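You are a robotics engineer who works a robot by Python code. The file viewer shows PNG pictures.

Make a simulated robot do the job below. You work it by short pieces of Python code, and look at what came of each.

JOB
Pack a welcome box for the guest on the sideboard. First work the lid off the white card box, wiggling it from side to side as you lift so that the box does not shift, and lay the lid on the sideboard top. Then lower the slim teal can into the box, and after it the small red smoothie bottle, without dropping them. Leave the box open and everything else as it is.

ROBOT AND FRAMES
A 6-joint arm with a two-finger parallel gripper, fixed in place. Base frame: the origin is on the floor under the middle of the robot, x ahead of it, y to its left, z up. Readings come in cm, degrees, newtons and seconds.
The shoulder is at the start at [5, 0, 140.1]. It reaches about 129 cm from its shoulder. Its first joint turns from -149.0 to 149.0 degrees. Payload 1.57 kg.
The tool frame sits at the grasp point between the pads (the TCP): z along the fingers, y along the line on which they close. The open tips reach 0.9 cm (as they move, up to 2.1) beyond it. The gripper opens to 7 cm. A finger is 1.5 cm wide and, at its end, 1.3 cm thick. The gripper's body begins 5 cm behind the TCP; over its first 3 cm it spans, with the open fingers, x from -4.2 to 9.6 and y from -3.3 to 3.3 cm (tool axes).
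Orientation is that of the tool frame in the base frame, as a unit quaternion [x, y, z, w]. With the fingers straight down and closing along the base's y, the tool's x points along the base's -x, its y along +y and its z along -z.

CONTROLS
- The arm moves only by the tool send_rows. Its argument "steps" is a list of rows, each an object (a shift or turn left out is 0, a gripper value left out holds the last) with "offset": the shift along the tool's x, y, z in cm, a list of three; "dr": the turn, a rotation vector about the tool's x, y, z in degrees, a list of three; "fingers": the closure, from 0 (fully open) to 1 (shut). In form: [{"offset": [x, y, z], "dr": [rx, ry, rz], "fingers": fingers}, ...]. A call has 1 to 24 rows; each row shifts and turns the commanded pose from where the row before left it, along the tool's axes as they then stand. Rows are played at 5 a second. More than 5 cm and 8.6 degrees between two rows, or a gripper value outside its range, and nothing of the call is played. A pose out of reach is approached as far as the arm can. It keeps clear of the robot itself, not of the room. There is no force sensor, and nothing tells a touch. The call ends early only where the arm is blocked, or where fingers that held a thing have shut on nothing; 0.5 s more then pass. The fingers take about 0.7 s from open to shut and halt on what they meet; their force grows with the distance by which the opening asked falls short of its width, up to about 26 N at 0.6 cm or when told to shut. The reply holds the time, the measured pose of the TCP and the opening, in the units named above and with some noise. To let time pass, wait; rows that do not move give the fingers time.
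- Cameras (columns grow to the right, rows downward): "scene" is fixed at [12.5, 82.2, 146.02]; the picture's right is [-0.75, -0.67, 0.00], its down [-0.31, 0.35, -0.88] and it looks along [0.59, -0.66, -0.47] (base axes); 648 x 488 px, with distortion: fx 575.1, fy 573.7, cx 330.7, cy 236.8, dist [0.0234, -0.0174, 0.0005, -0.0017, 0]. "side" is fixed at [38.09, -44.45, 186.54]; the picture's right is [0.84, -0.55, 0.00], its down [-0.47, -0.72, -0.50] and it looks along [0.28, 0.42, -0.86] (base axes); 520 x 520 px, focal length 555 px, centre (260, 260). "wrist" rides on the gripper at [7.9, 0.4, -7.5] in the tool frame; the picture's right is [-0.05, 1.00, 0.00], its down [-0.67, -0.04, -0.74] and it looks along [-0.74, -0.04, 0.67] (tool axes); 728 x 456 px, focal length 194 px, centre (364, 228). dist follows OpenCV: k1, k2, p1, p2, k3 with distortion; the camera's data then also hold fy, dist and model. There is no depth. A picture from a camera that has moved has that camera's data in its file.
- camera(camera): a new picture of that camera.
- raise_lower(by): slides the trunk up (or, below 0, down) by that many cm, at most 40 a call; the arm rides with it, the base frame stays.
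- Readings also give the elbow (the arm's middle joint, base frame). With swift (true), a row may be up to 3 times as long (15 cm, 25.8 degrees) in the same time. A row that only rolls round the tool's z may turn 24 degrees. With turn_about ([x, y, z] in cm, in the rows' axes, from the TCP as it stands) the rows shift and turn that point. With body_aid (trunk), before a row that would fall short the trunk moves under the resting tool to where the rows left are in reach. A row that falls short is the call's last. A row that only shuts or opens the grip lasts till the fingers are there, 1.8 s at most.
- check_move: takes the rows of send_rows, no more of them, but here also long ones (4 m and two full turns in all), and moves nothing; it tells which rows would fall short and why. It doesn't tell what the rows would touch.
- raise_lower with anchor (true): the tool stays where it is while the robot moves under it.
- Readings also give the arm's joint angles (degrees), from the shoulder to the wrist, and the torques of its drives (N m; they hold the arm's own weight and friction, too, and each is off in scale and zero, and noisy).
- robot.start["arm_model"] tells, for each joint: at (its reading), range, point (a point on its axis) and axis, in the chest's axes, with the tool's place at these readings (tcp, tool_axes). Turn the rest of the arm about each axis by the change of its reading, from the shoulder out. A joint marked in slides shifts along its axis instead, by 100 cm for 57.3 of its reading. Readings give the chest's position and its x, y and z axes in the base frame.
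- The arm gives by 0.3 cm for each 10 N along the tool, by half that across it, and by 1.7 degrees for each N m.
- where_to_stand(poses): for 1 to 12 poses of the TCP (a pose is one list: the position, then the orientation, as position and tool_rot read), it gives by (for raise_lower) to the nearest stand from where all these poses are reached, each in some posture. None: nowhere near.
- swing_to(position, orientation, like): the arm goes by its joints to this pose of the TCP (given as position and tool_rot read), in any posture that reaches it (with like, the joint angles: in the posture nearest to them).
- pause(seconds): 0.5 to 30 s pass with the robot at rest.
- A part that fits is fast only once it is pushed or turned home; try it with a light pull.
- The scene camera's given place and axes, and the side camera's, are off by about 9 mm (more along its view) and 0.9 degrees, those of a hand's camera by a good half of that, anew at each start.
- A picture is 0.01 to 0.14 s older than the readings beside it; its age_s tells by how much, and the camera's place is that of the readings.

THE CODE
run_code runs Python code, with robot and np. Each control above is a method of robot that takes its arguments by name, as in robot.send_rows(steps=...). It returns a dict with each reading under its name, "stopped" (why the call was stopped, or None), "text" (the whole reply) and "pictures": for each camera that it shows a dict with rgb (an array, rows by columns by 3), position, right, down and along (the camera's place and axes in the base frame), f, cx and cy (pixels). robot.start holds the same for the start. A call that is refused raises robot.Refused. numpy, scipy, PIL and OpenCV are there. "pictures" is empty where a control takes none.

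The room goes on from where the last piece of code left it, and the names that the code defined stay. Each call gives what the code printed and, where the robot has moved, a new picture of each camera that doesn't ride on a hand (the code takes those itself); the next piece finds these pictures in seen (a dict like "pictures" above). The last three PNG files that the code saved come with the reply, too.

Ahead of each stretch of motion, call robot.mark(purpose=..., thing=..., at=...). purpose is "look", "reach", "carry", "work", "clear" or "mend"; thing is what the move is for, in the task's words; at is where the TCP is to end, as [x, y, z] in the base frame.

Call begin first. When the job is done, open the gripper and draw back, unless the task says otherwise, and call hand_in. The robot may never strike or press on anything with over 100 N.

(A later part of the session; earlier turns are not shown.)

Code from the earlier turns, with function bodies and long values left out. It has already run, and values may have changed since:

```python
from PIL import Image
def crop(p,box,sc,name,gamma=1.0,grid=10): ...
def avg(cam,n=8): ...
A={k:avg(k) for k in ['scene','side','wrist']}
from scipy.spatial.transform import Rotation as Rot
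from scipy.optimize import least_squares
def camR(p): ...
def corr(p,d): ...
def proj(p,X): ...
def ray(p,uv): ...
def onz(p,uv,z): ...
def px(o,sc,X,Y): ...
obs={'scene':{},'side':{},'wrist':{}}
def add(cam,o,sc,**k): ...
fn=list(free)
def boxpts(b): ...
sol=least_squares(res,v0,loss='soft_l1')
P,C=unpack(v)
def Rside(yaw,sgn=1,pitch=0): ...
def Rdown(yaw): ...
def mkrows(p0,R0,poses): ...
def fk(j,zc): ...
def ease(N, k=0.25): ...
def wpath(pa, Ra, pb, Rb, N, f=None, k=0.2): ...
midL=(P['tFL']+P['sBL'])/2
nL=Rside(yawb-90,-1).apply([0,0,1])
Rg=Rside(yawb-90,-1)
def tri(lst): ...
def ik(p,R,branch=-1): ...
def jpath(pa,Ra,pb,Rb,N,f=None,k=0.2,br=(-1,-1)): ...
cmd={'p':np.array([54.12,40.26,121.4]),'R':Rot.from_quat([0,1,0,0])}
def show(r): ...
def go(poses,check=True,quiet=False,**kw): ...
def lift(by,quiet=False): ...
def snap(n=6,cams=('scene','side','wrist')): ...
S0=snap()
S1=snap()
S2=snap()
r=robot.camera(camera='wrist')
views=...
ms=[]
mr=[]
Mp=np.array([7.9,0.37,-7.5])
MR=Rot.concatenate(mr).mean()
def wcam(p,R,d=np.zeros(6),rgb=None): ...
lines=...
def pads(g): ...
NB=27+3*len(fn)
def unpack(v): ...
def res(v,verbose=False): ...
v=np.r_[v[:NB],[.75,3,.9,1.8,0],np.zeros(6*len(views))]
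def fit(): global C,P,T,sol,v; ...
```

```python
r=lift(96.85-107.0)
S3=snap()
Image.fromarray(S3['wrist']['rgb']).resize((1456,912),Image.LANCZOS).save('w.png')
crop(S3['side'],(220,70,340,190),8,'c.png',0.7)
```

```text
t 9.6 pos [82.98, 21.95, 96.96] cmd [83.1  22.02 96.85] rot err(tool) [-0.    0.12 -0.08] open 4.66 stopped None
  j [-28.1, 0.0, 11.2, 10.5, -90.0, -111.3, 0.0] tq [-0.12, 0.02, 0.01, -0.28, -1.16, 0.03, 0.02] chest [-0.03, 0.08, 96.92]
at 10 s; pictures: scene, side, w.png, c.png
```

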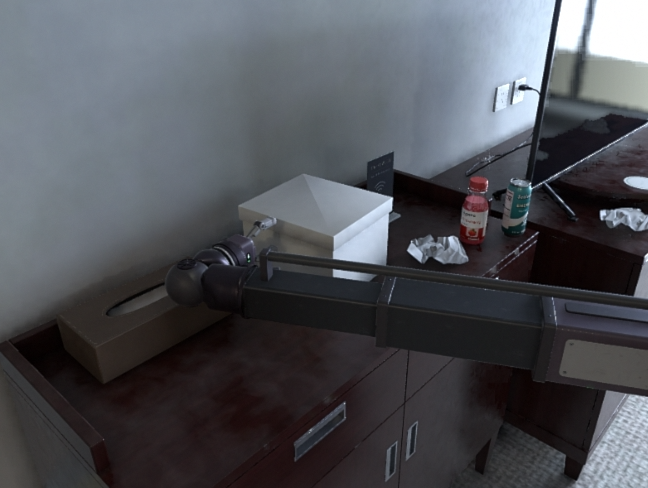

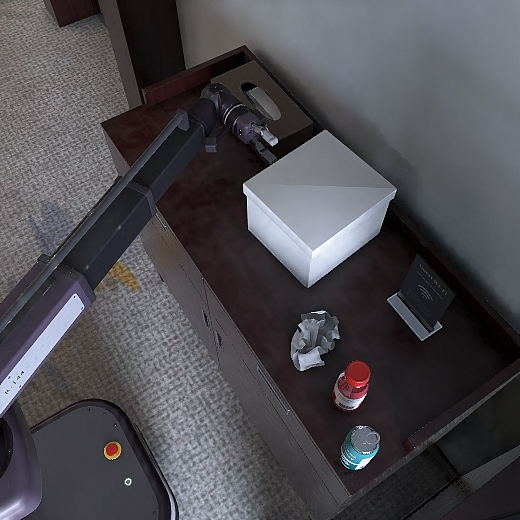

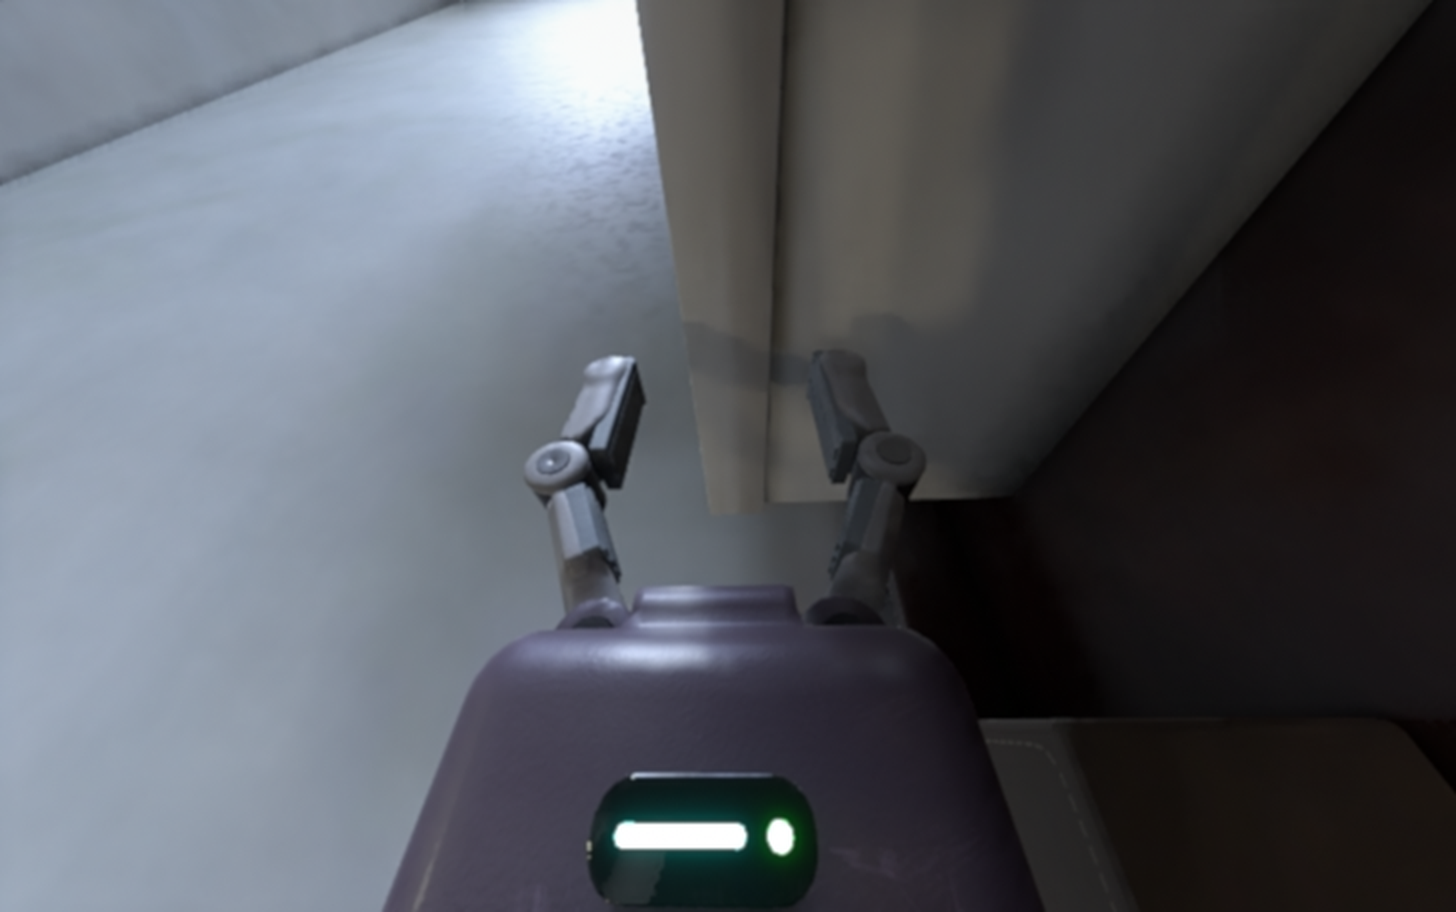

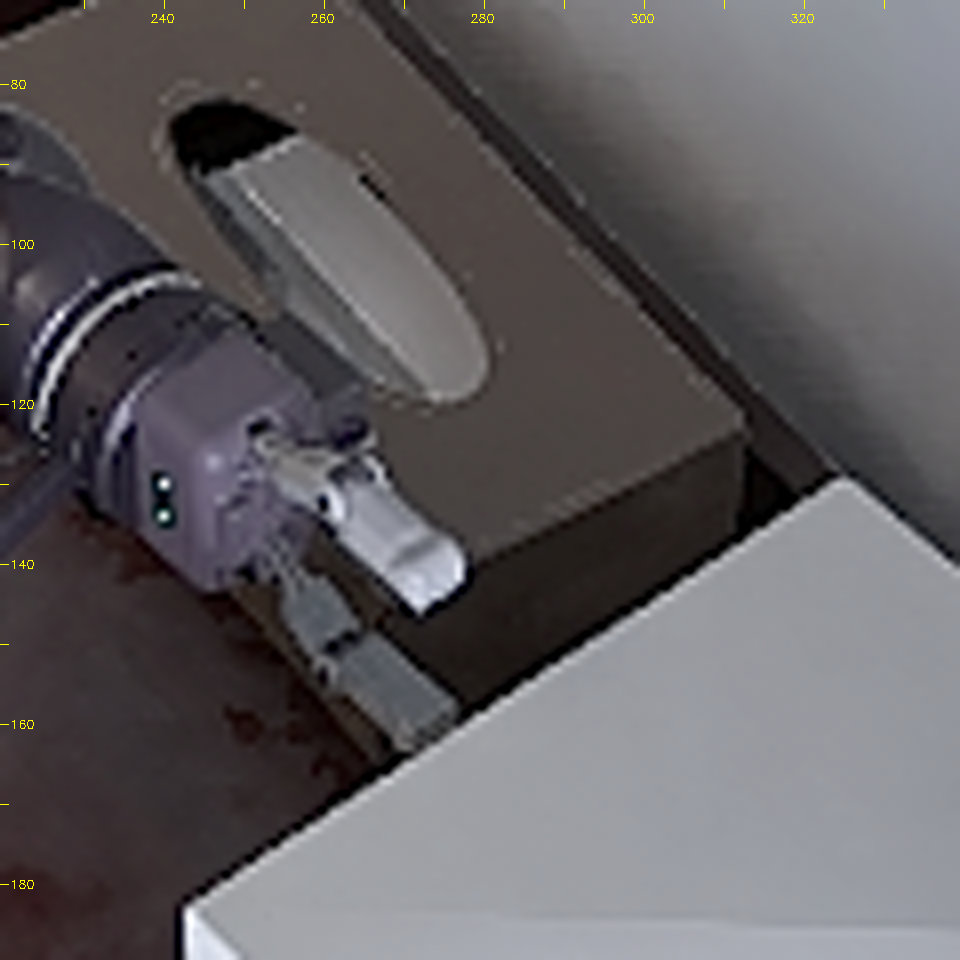

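```python
from scipy.ndimage import map_coordinates, gaussian_filter1d
def edge_pts(img,a,b,N=6,w=3.0,span=4,pol=0):
    g=img.astype(float).mean(2); a=np.array(a,float);b=np.array(b,float); t=(b-a)/np.linalg.norm(b-a); nn=np.array([-t[1],t[0]]); out=[]
    ss=np.arange(-w-1,w+1.01,0.1)
    for k in np.linspace(0,1,N):
        c=a+(b-a)*k; pr=np.mean([map_coordinates(g,[(c[1]+t[1]*j+nn[1]*ss),(c[0]+t[0]*j+nn[0]*ss)],order=1,mode='nearest') for j in np.linspace(-span,span,4*span+1)],0)
        d=gaussian_filter1d(pr,6,order=1); d=np.abs(d) if pol==0 else d*pol; i=np.argmax(d[10:-10])+10; out.append(c+nn*ss[i])
    return out
views['w3']=(S3['wrist'],np.array([83.1,22.02,96.88]),Rg); v=np.r_[v,np.zeros(6)]
obs['w3']={}
crop(S3['wrist'],(330,200,530,280),7,'a.png',0.6)
im=S3['wrist']['rgb']
for a,b,u0,u1,pol in [('tFL','tBL',(318.5,6),(353,245),0),('sFL','sBL',(391.5,6),(383,235),1),('tBL','sBL',(360,256),(377,255.5),0),('bFL','bBL',(708,8),(530,221),0),('uBL','bBL',(388,250.5),(415,250),0),('uBL','bBL',(462,249),(495,248.5),0)]:
    e=edge_pts(im,u0,u1,N=4 if a[1:]!=b[1:] else 2,pol=pol); print(a,b,np.array(e).ravel()); lines+= [('w3',a,b,q) for q in e]
im=S2['wrist']['rgb']
lines=[l for l in lines if l[0]!='w2']
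for a,b,u0,u1,pol in [('tFL','tBL',(568,7),(468,213),0),('tBL','sBL',(458,254.5),(470,254.5),0),('bFL','bBL',(720,168.5),(615,238),0),('uBL','bBL',(512,248),(595,245.5),0),('tFR','tBR',(437,15),(427,75),0)]:
    e=edge_pts(im,u0,u1,N=4 if a[1:]!=b[1:] else 2,pol=pol); print(a,b,np.array(e).ravel()); lines+= [('w2',a,b,q) for q in e]
add('side',(220,70),8,h_mtn=(422,614),h_ptn=(405,752),h_ptf=(459,714))
_bp=boxpts
def boxpts(b):
    P=_bp(b)
    for n in ('FL','FR','BL','BR'): P['u'+n]=P['b'+n]+[0,0,16]
    return P
_un=unpack
def unpack(v):
    P,C,T=_un(v)
    for n in ('ptn','ptf','mtn'): P['h_'+n]=T['w3'][0]+T['w3'][1].apply(P['b_'+n])
    return P,C,T
fit()
pt,Rt=T['w3']
for n in ('tFL','tBL','sFL','sBL','uFL','uBL'): print(n,Rt.inv().apply(P[n]-pt))
```

```text
tFL tBL [318.3    6.03 329.7   85.71 342.09 165.25 352.51 245.07]
sFL sBL [391.3    5.99 388.07  82.31 385.03 158.64 381.4  234.94]
tBL sBL [360.02 256.8  377.03 256.6 ]
bFL bBL [708.38   8.32 648.67  79.   588.8  149.55 528.93 220.1 ]
uBL bBL [388.  250.6 415.  249.9]
uBL bBL [462.  249.3 495.  248.3]
tFL tBL [567.91   6.96 534.85  75.75 501.51 144.42 467.82 212.91]
tBL sBL [458.  254.6 470.  254.3]
bFL bBL [719.06 167.08 684.34 190.67 649.72 214.42 614.94 237.92]
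uBL bBL [512.   248.   595.01 245.9 ]
tFR tBR [437.    15.   433.96  35.05 430.83  55.08 427.1   75.02]
scene fL [1.09 1.32]
side bFR [-1.16  0.69]
side kBR [0.08 1.64]
side h_ptn [ 1.15 -2.5 ]
side h_ptf [-0.54 -1.02]
w0 kFL [-1.08 -0.11]
w0 kBR [0.53 1.2 ]
tool b_mtn [-1.35 -0.33]
tool b_mbf [1.15 0.61]
tool b_ptn [ 2.51 -0.39]
tool b_ptf [ 1.65 -0.34]
tool a_mtn [-0.03  1.01]
tool a_mtf [-0.38 -1.77]
tool a_mbn [ 2.79 -1.1 ]
tool a_mbf [0.93 1.45]
tool a_ptn [2.42 0.84]
tool a_ptf [ 2.8  -0.63]
tool a_pbn [-2.22 -0.05]
tool a_pbf [-1.53  0.77]
box [85.27  6.95  7.11 22.82 20.8   0.44 98.32  2.96 81.89] [0.09 0.1  0.16 0.08 0.08 0.02 0.06 0.02 0.11]
[[-0.04  0.27  0.32  0.04 -0.69 -0.2 ]
 [ 0.02 -0.08 -0.3  -0.05 -0.26 -0.22]
 [ 0.1   0.57  1.26 -0.4   0.18 -0.29]]
pads [0.72 3.3  0.86 1.73 0.21]
[[ 0.03 -0.    0.03  0.07 -0.18  0.03]
 [-0.04 -0.01 -0.01  0.04 -0.   -0.06]
 [ 0.03 -0.01  0.    0.01 -0.02  0.05]
 [-0.02  0.03 -0.02 -0.03  0.   -0.12]]
rms 1.208356961151087
midL [83.98 17.27 96.84] {'cap': array([ 68.48, -27.45,  97.1 ]), 'can': array([ 62.93, -36.64,  95.14]), 'TFR': array([ 58.54, -41.85,  81.89]), 'TFL': array([58.69, 63.45, 81.88]), 'kFR': array([86.88, 28.27, 89.22]), 'kFL': array([86.81, 54.47, 89.27])}
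tFL [11.09 -1.44  4.9 ]
tBL [-11.74  -1.49   4.8 ]
sFL [11.08  1.52  4.91]
sBL [-11.74   1.47   4.8 ]
uFL [10.64 -1.01  5.34]
uBL [-11.3   -1.05   5.24]
at 10 s; pictures: a.png
```

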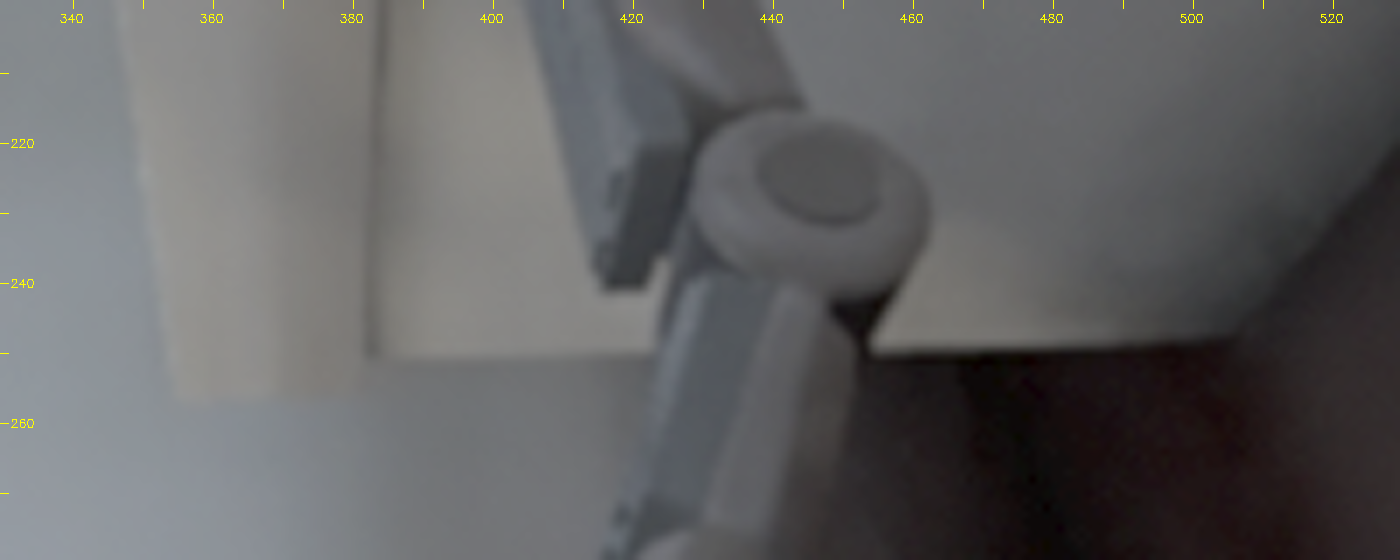

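```python
Rg=Rside(7.1-90,-1)
tgt=cmd['p']+cmd['R'].apply([-0.33,0,3.42]); tgt[2]=cmd['p'][2]
robot.mark(purpose='reach',thing='lid of the white card box',at=[float(x) for x in tgt])
r=go(wpath(cmd['p'],cmd['R'],tgt,Rg,6,f=(0.35,0.45),k=0.45))
S4=snap()
crop(S4['wrist'],(250,100,520,300),5,'b.png',0.6)
crop(S4['side'],(220,90,340,210),8,'c.png',0.7)
def edge_off(S,cam,a,b,t0,t1,PP=None,w=3):
    PP=PP or P
    u=proj(C[cam],[PP[a]+(PP[b]-PP[a])*t0,PP[a]+(PP[b]-PP[a])*t1]); t=(u[1]-u[0])/np.linalg.norm(u[1]-u[0]); nn=np.array([-t[1],t[0]])
    e=edge_pts(S[cam]['rgb'],u[0],u[1],N=5,w=w); return np.array([(q-u[0])@nn for q in e])
EL=[('side','bFL','bFR',.15,.85),('side','bFR','bBR',.15,.85),('side','tBL','tBR',.1,.9),('side','tFL','tBL',.68,.92),('side','tFL','tBL',.08,.25)]
for e in EL: print(e,edge_off(S4,*e)-edge_off(S3,*e))
```

```text
t 11.0 pos [83.94, 18.59, 96.85] cmd [83.83 18.67 96.85] rot err(tool) [-0.08 -0.12  0.09] open 3.94 stopped None
  j [-25.9, 0.0, 10.9, 10.3, -89.9, -108.7, 0.0] tq [0.53, 0.03, -0.34, -0.61, -1.23, 0.03, 0.0] chest [-0.03, 0.09, 96.92]
('side', 'bFL', 'bFR', 0.15, 0.85) [0.  0.1 0.  0.  0. ]
('side', 'bFR', 'bBR', 0.15, 0.85) [0.5 0.5 0.4 0.4 0.4]
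('side', 'tBL', 'tBR', 0.1, 0.9) [0.  0.1 0.  0.  0. ]
('side', 'tFL', 'tBL', 0.68, 0.92) [0.3 0.3 0.3 0.3 0.3]
('side', 'tFL', 'tBL', 0.08, 0.25) [0.5 0.6 0.4 0.4 0.5]
at 11 s; pictures: scene, side, b.png, c.png
```

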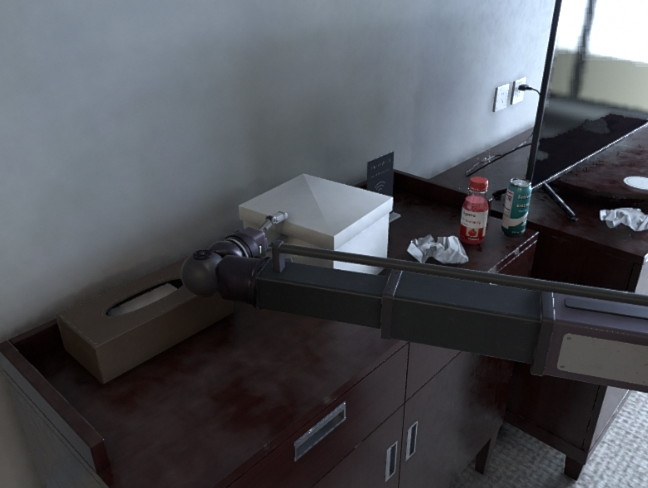

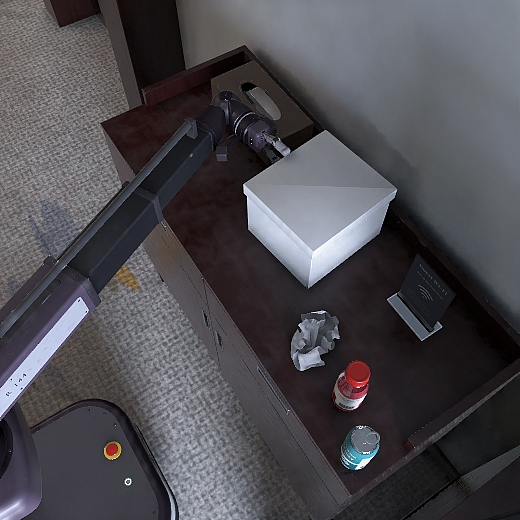

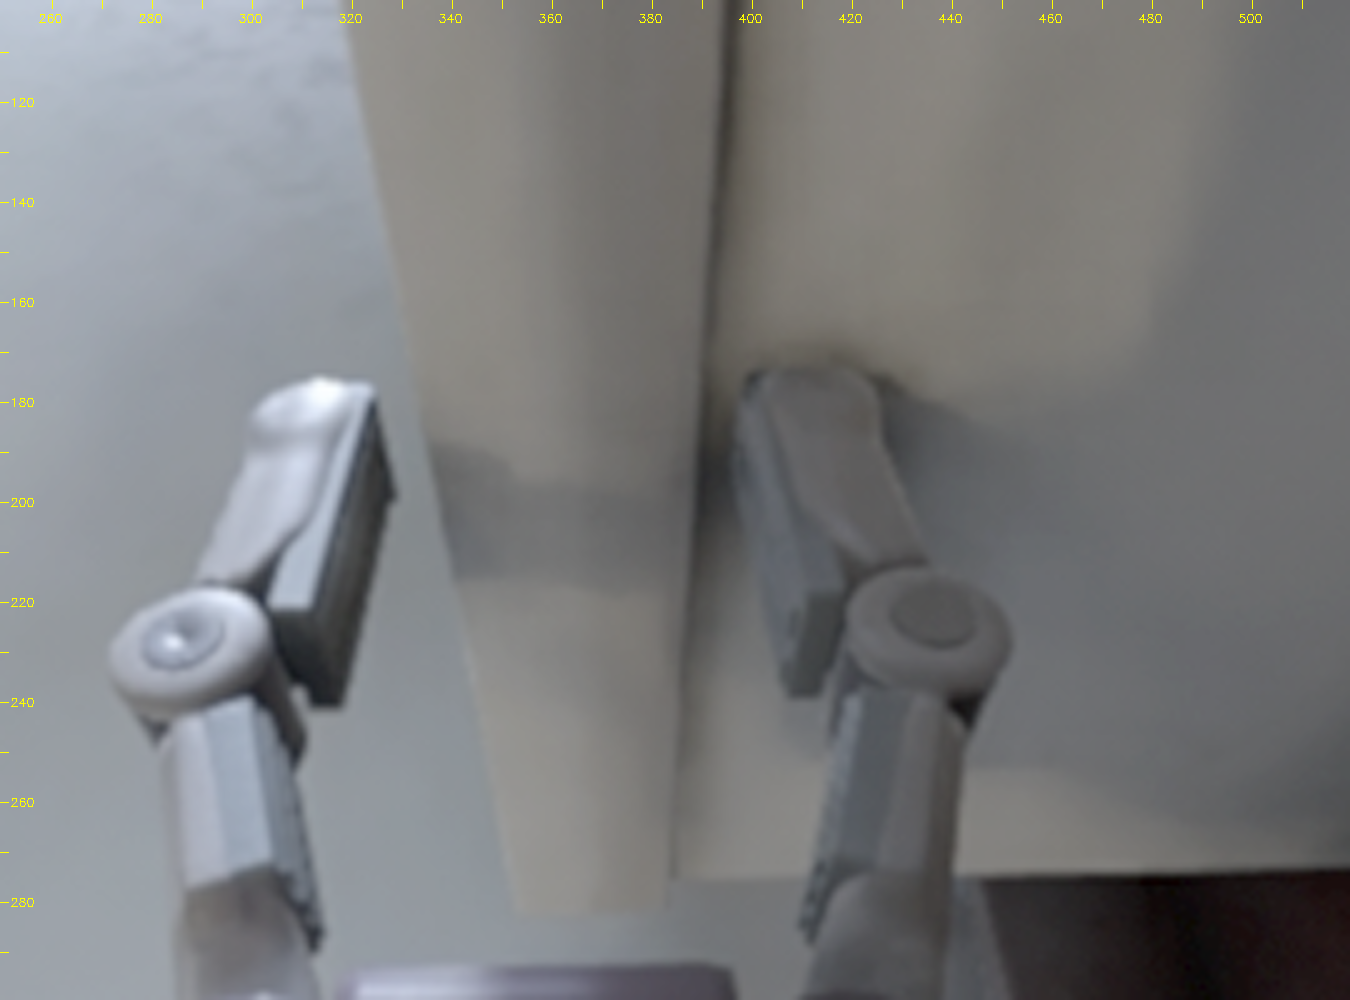

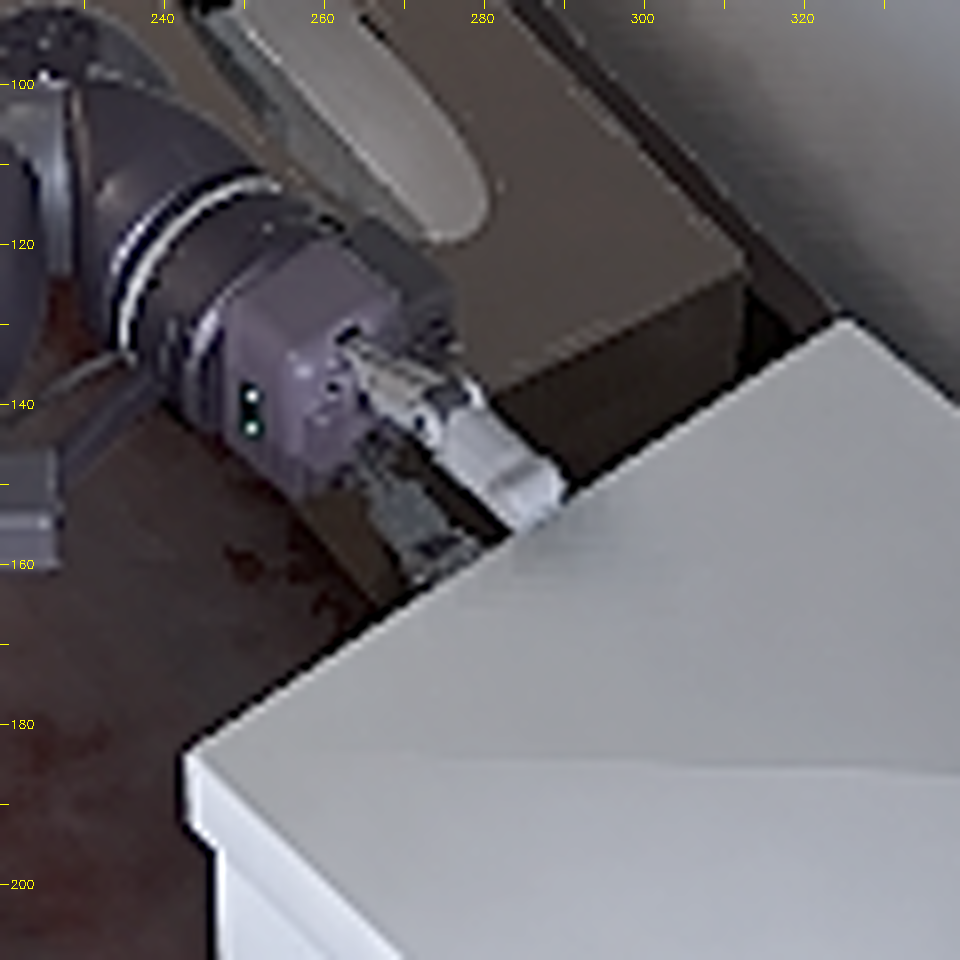

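```python
r=go([(cmd['p'],cmd['R'],0.70)],check=False)
S5=snap()
crop(S5['wrist'],(250,100,520,300),5,'b.png',0.6)
crop(S5['side'],(220,90,340,210),8,'c.png',0.7)
for e in EL: print(e,edge_off(S5,*e)-edge_off(S3,*e))
```

```text
t 11.8 pos [83.92, 18.62, 96.85] cmd [83.83 18.67 96.85] rot err(tool) [-0.08 -0.12  0.09] open 3.0 stopped None
  j [-25.9, 0.0, 10.9, 10.3, -89.9, -108.7, 0.0] tq [0.49, 0.02, -0.37, -0.68, -1.03, -0.04, -0.03] chest [-0.03, 0.09, 96.92]
('side', 'bFL', 'bFR', 0.15, 0.85) [0.  0.1 0.  0.  0. ]
('side', 'bFR', 'bBR', 0.15, 0.85) [0.9 0.9 0.9 0.9 0.8]
('side', 'tBL', 'tBR', 0.1, 0.9) [0.1 0.1 0.1 0.  0.1]
('side', 'tFL', 'tBL', 0.68, 0.92) [0.8 0.9 0.8 0.8 0.8]
('side', 'tFL', 'tBL', 0.08, 0.25) [1.  1.1 1.  0.9 1. ]
at 12 s; pictures: scene, side, b.png, c.png
```

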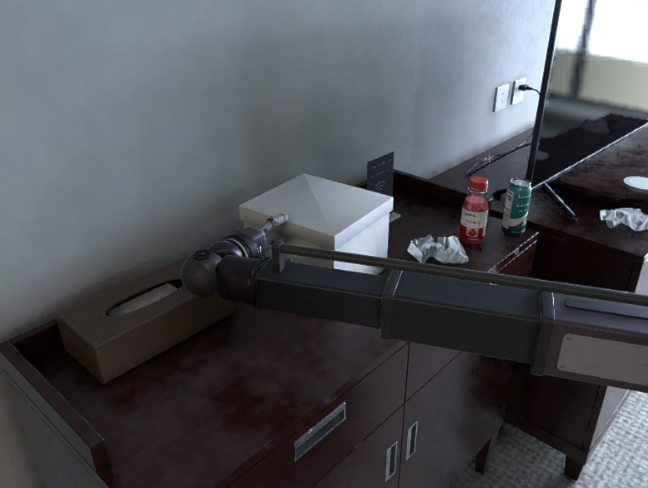

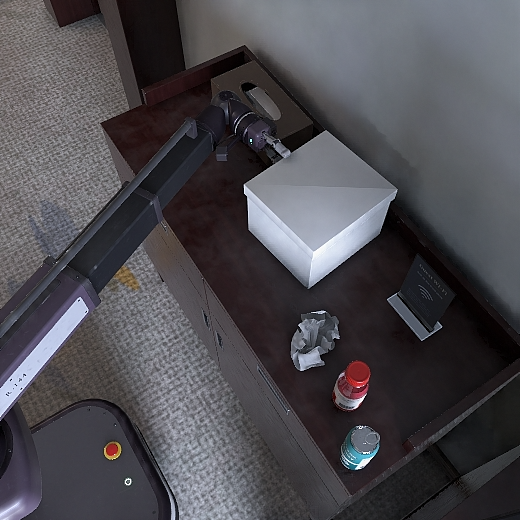

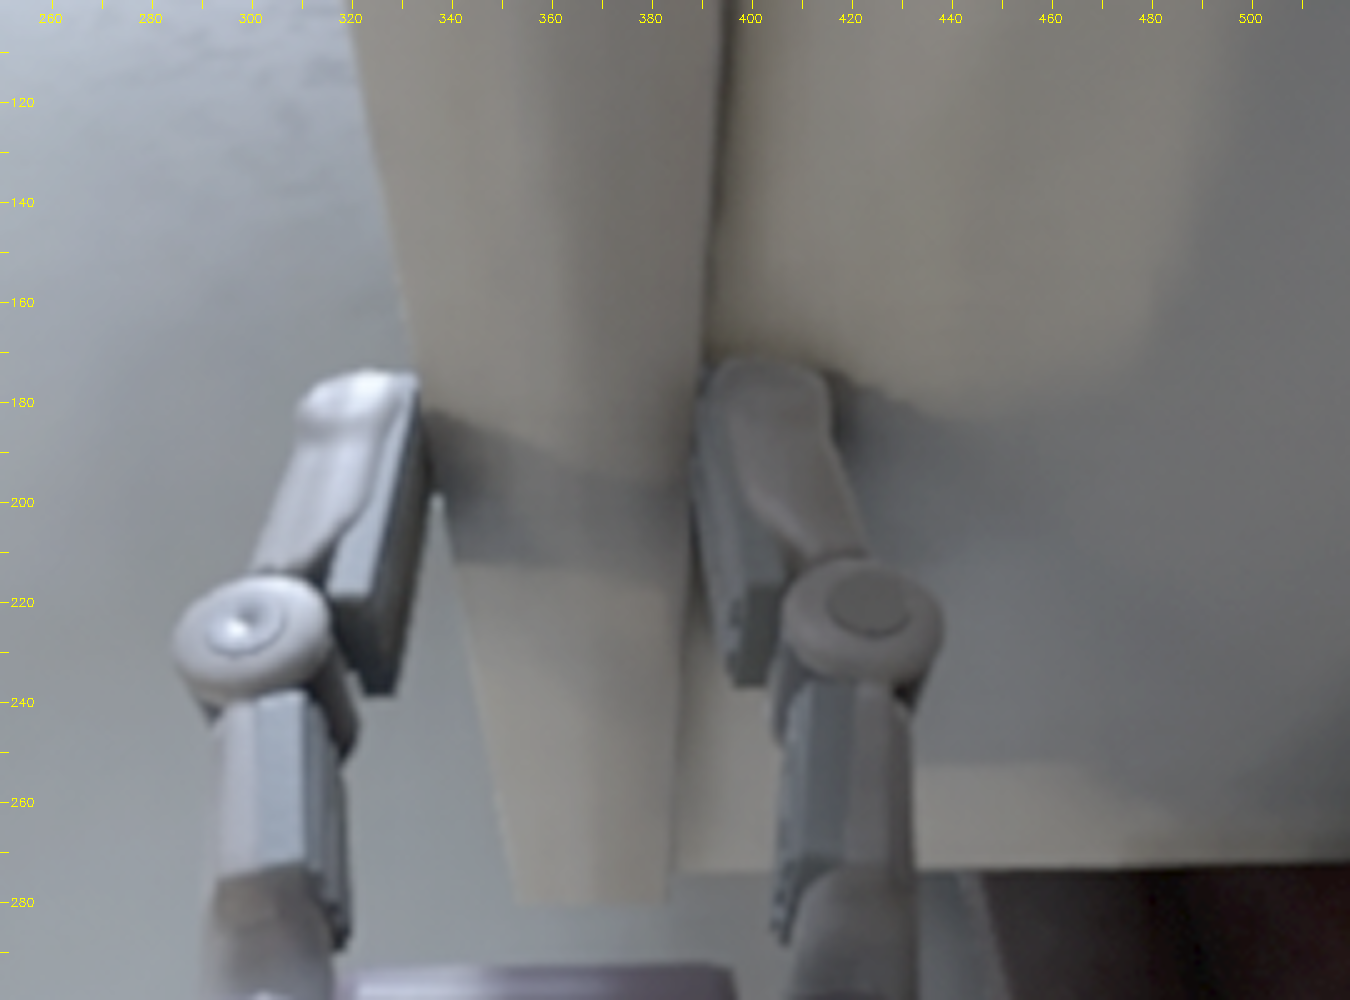

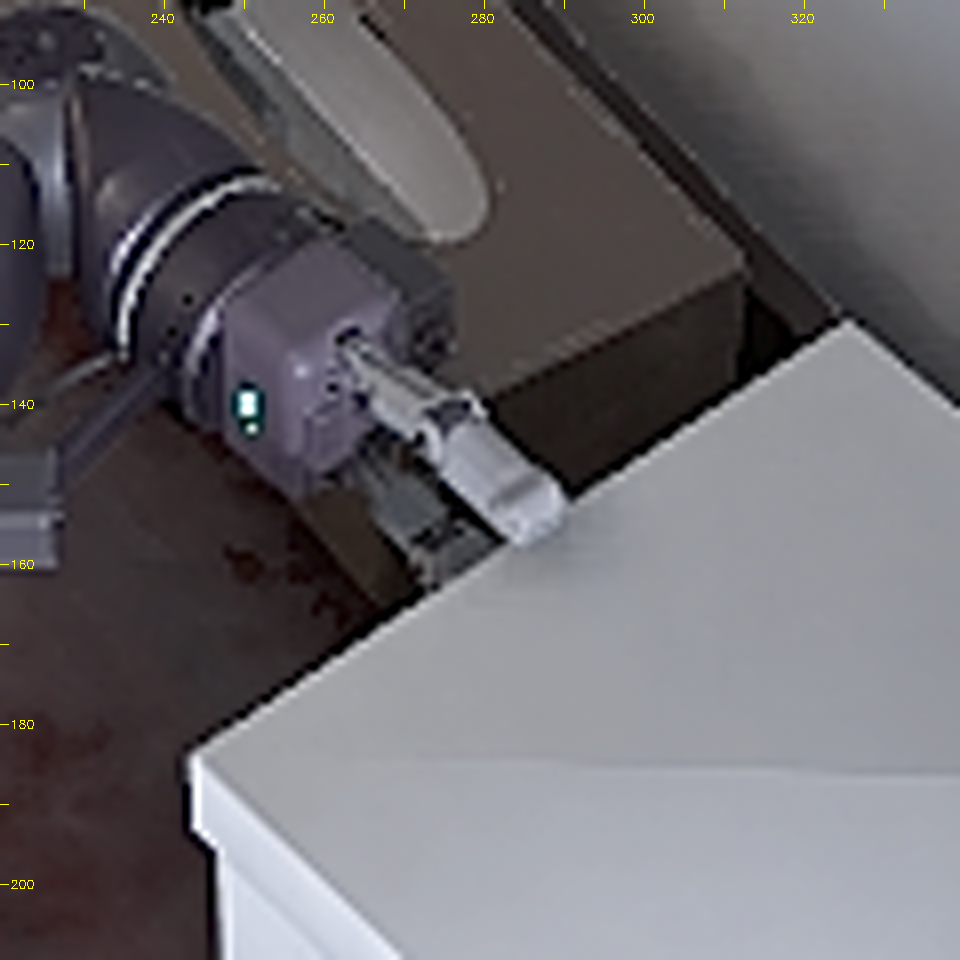

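```python
Pb=dict(P); cen=np.array([v[0],v[1],0.]); dW=v[21:27].copy(); ZT=v[8]
def posed(x,z0):
    R=Rot.from_rotvec(np.radians(x[3:])); c=cen+[0,0,z0]
    return {n:R.apply(Pb[n]-c)+c+x[:3] for n in Pb if len(n)==3 and n[0] in 'tsbu' and n[1:] in('FL','FR','BL','BR')}
LID_E=[('side','tBL','tBR',.1,.9),('side','tFL','tBL',.68,.92),('side','tFL','tBL',.08,.25),('scene','tBR','tFR',.1,.9),('scene','tBL','tBR',.1,.9),('scene','tFL','tBL',.05,.35),('scene','tFL','tFR',.1,.9),('scene','tFR','sFR',.35,.65),('side','tFL','sFL',.4,.6)]
BOX_E=[('side','bFL','bFR',.15,.85),('side','bFR','bBR',.15,.85),('side','bFL','uFL',.12,.6),('side','bBR','uBR',.12,.6),('scene','bFR','uFR',.15,.7),('scene','bFL','uFL',.62,.72),('wrist','bFL','bBL',.3,.9),('wrist','bBL','uBL',.1,.4)]
def track(S,E,z0,x0,w=3,it=3):
    CC=dict(C); CC['wrist']=wcam(S['cp'],S['cR'],dW); x=np.array(x0,float)
    for k in range(it):
        PP=posed(x,z0); M=[]
        for cam,a,b,t0,t1 in E:
            u=proj(CC[cam],[PP[a]+(PP[b]-PP[a])*t0,PP[a]+(PP[b]-PP[a])*t1])
            M.append(edge_pts(S[cam]['rgb'],u[0],u[1],N=4,w=w if k==0 else 2,span=2))
        def rs(x):
            PP=posed(x,z0); r=[]
            for (cam,a,b,t0,t1),m in zip(E,M):
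                u=proj(CC[cam],[PP[a]+(PP[b]-PP[a])*t0,PP[a]+(PP[b]-PP[a])*t1]); t=(u[1]-u[0])/np.linalg.norm(u[1]-u[0]); r+=[(q-u[0])@[-t[1],t[0]] for q in m]
            return np.array(r)
        so=least_squares(rs,x,loss='soft_l1',f_scale=.4); x=so.x
    return x,np.sqrt(np.mean(so.fun**2))
def snap2(n=5):
    S=snap(n); S['cp']=cmd['p'].copy(); S['cR']=cmd['R']; return S
S5['cp']=cmd['p'].copy();S5['cR']=cmd['R']
xl0,e1=track(S5,LID_E,97,np.zeros(6)); xb0,e2=track(S5,BOX_E,ZT,np.zeros(6)); print('lid',xl0,e1,'box',xb0,e2)
zg=cmd['p'][2]
def rock(angs,quiet=True):
    return go([(cmd['p'].copy(),Rg*Rot.from_euler('z',a,degrees=True)) for a in angs],check=False,quiet=quiet)
def state():
    S=snap2(); xl,e1=track(S,LID_E,97,xl0+[0,0,cmd['p'][2]-zg,0,0,0]); xb,e2=track(S,BOX_E,ZT,xb0)
    print('lid',xl-xl0,round(e1,2),'box',xb-xb0,round(e2,2)); return S
robot.mark(purpose='work',thing='lid of the white card box',at=[float(x) for x in cmd['p']+[0,0,4]])
r=lift(0.4); S6=state()
r=rock([1.5,0,-1.5],quiet=False); S7=state()
crop(S7['wrist'],(250,60,728,330),3,'b.png',0.6)
crop(S7['side'],(220,100,420,300),5,'c.png',0.8)
```

```text
lid [ 0.03 -0.17 -0.03 -0.21  0.1  -0.08] 0.1406167845741914 box [ 0.08 -0.27  0.02 -0.35 -0.89 -0.34] 0.4367398214757212
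t 12.4 pos [83.78, 18.64, 97.26] cmd [83.83 18.67 97.25] rot err(tool) [ 0.09 -0.12  0.08] open 3.0 stopped None
  j [-25.9, 0.0, 10.9, 10.3, -90.0, -108.7, 0.0] tq [-0.51, 0.02, 0.25, -0.16, -1.5, 0.04, -0.07] chest [-0.03, -0.05, 97.24]
lid [ 0.01 -0.03  0.35 -0.08  0.   -0.05] 0.14 box [-0.   -0.05  0.09  0.09  0.42  0.12] 0.48
t 13.2 pos [83.78, 18.66, 97.3] cmd [83.83 18.67 97.25] rot err(tool) [-0.26  0.05 -0.03] open 3.0 stopped None
  j [-25.9, 0.0, 10.9, 10.3, -89.7, -108.7, -1.4] tq [-0.41, 0.01, -0.1, -0.37, -1.48, -0.02, -0.04] chest [0.06, -0.01, 97.42]
lid [ 0.03 -0.01  0.34  0.03  1.39 -0.02] 0.14 box [-0.06 -0.11  0.18 -0.09  0.67  0.05] 0.31
at 13 s; pictures: scene, side, b.png, c.png
```

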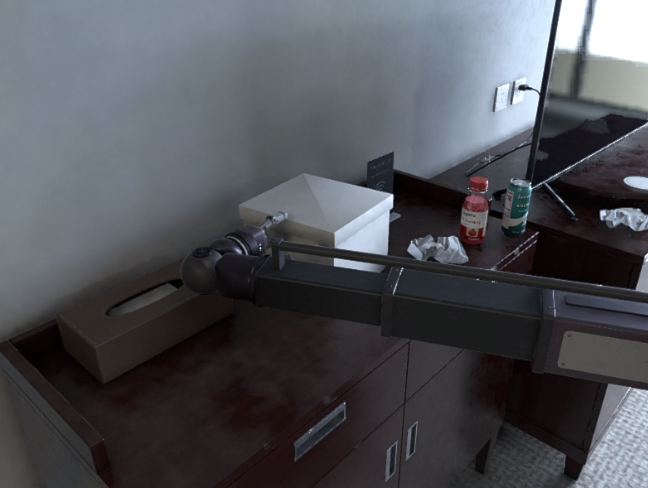

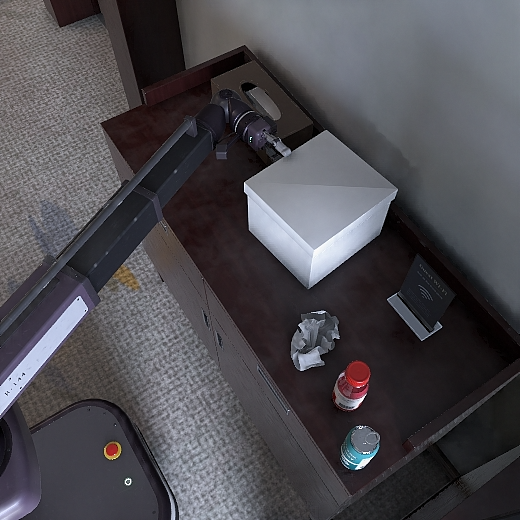

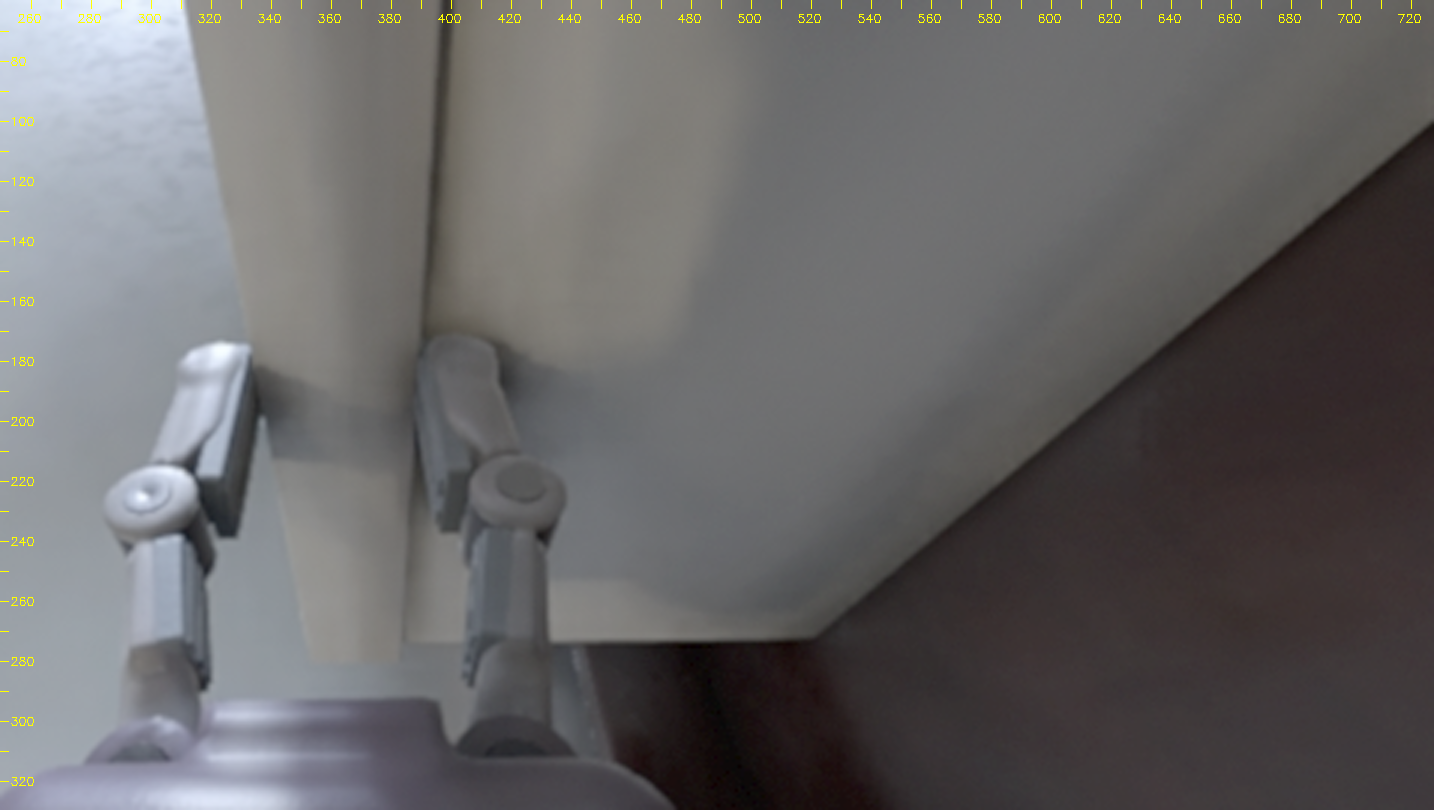

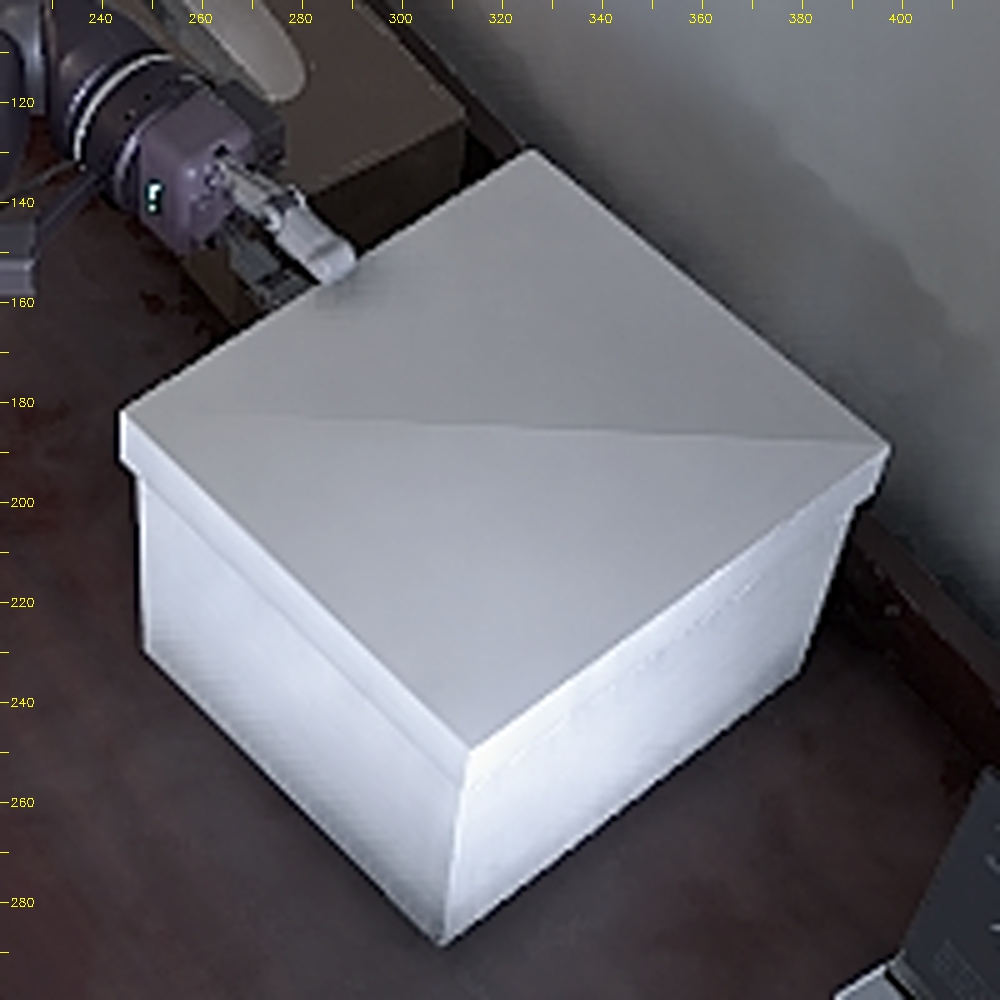

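```python
for e in BOX_E[:6]: print(e[:3],edge_off(S5,*e),edge_off(S6,*e)-edge_off(S5,*e),edge_off(S7,*e)-edge_off(S5,*e))
BOX_E=BOX_E[:5]+BOX_E[6:]
xb0,e2=track(S5,BOX_E,ZT,np.zeros(6));print(xb0,e2)
for S in (S6,S7): x,e=track(S,BOX_E,ZT,xb0); print(x-xb0,e)
```

```text
('side', 'bFL', 'bFR') [-0.1  0.  -0.1 -0.2  0. ] [ 0.  -0.1  0.   0.  -0.1] [ 0.  -0.1  0.   0.  -0.1]
('side', 'bFR', 'bBR') [0.9 0.9 0.9 0.9 0.8] [0.3 0.3 0.3 0.2 0.3] [0.3 0.3 0.3 0.2 0.3]
('side', 'bFL', 'uFL') [0.5 0.6 0.7 0.8 0.6] [0.4 0.1 0.1 0.1 0.4] [0.4 0.1 0.1 0.1 0.4]
('side', 'bBR', 'uBR') [0.7 0.8 0.8 0.8 0.8] [0.4 0.3 0.3 0.3 0.3] [0.4 0.3 0.3 0.3 0.3]
('scene', 'bFR', 'uFR') [0.2 0.5 0.4 0.5 0.3] [0.  0.1 0.1 0.1 0.1] [0.2 0.1 0.1 0.1 0.2]
('scene', 'bFL', 'uFL') [0.7 0.7 0.7 0.7 0.7] [0.1 0.1 0.1 0.1 0.1] [0.1 0.1 0.1 0.1 0.1]
[ 0.12 -0.28 -0.01 -0.98 -1.   -0.96] 0.5363429555260112
[-0.04 -0.03  0.12  0.67  0.47  0.55] 0.46759647695610146
[-0.03 -0.08  0.09  0.22  0.21  0.11] 0.5112892423818272
at 13 s; pictures: none, as the robot has not moved
```

```python
def boxshift(S): return np.array([np.median(edge_off(S,*e)-edge_off(S7,*e)) for e in BOX_E[:5]])
sg=1
for i in range(5):
    r=lift(0.55,quiet=True); S=snap(2,('scene','side')); b1=boxshift(S)
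    r=rock([0,1.8,0,-1.8] if i<4 else [0,1.8,0]); S=snap(2,('scene','side')); b2=boxshift(S)
    print(i,round(cmd['p'][2]-zg,2),r['opening'],r['joint torques'][4:],b1,b2)
    if max(np.abs(b1).max(),np.abs(b2).max())>1.0 or r['stopped'] or r['opening']<2.7: break
S8=state()
crop(S8['wrist'],(250,60,728,330),3,'b.png',0.6)
crop(S8['side'],(220,100,420,300),5,'c.png',0.8)
```

```text
0 0.95 3.0 [-1.47, -0.08, -0.06] [0. 0. 0. 0. 0.] [0. 0. 0. 0. 0.]
1 1.5 3.0 [-1.51, -0.04, -0.04] [0. 0. 0. 0. 0.] [0. 0. 0. 0. 0.]
2 2.05 3.0 [-1.48, -0.01, -0.05] [0. 0. 0. 0. 0.] [ 0.1  0.   0.  -0.1  0. ]
3 2.6 3.0 [-1.47, -0.03, -0.07] [ 0.1  0.   0.  -0.1  0. ] [0.1 0.1 0.  0.  0.1]
4 3.15 3.0 [-1.42, 0.01, -0.02] [0.1 0.1 0.  0.  0.1] [0.1 0.3 0.1 0.2 0.2]
lid [-0.08 -0.07  3.19 -0.27 -0.23  0.04] 0.12 box [ 0.02 -0.   -0.06  0.93  0.34  0.75] 0.43
at 23 s; pictures: scene, side, b.png, c.png
```

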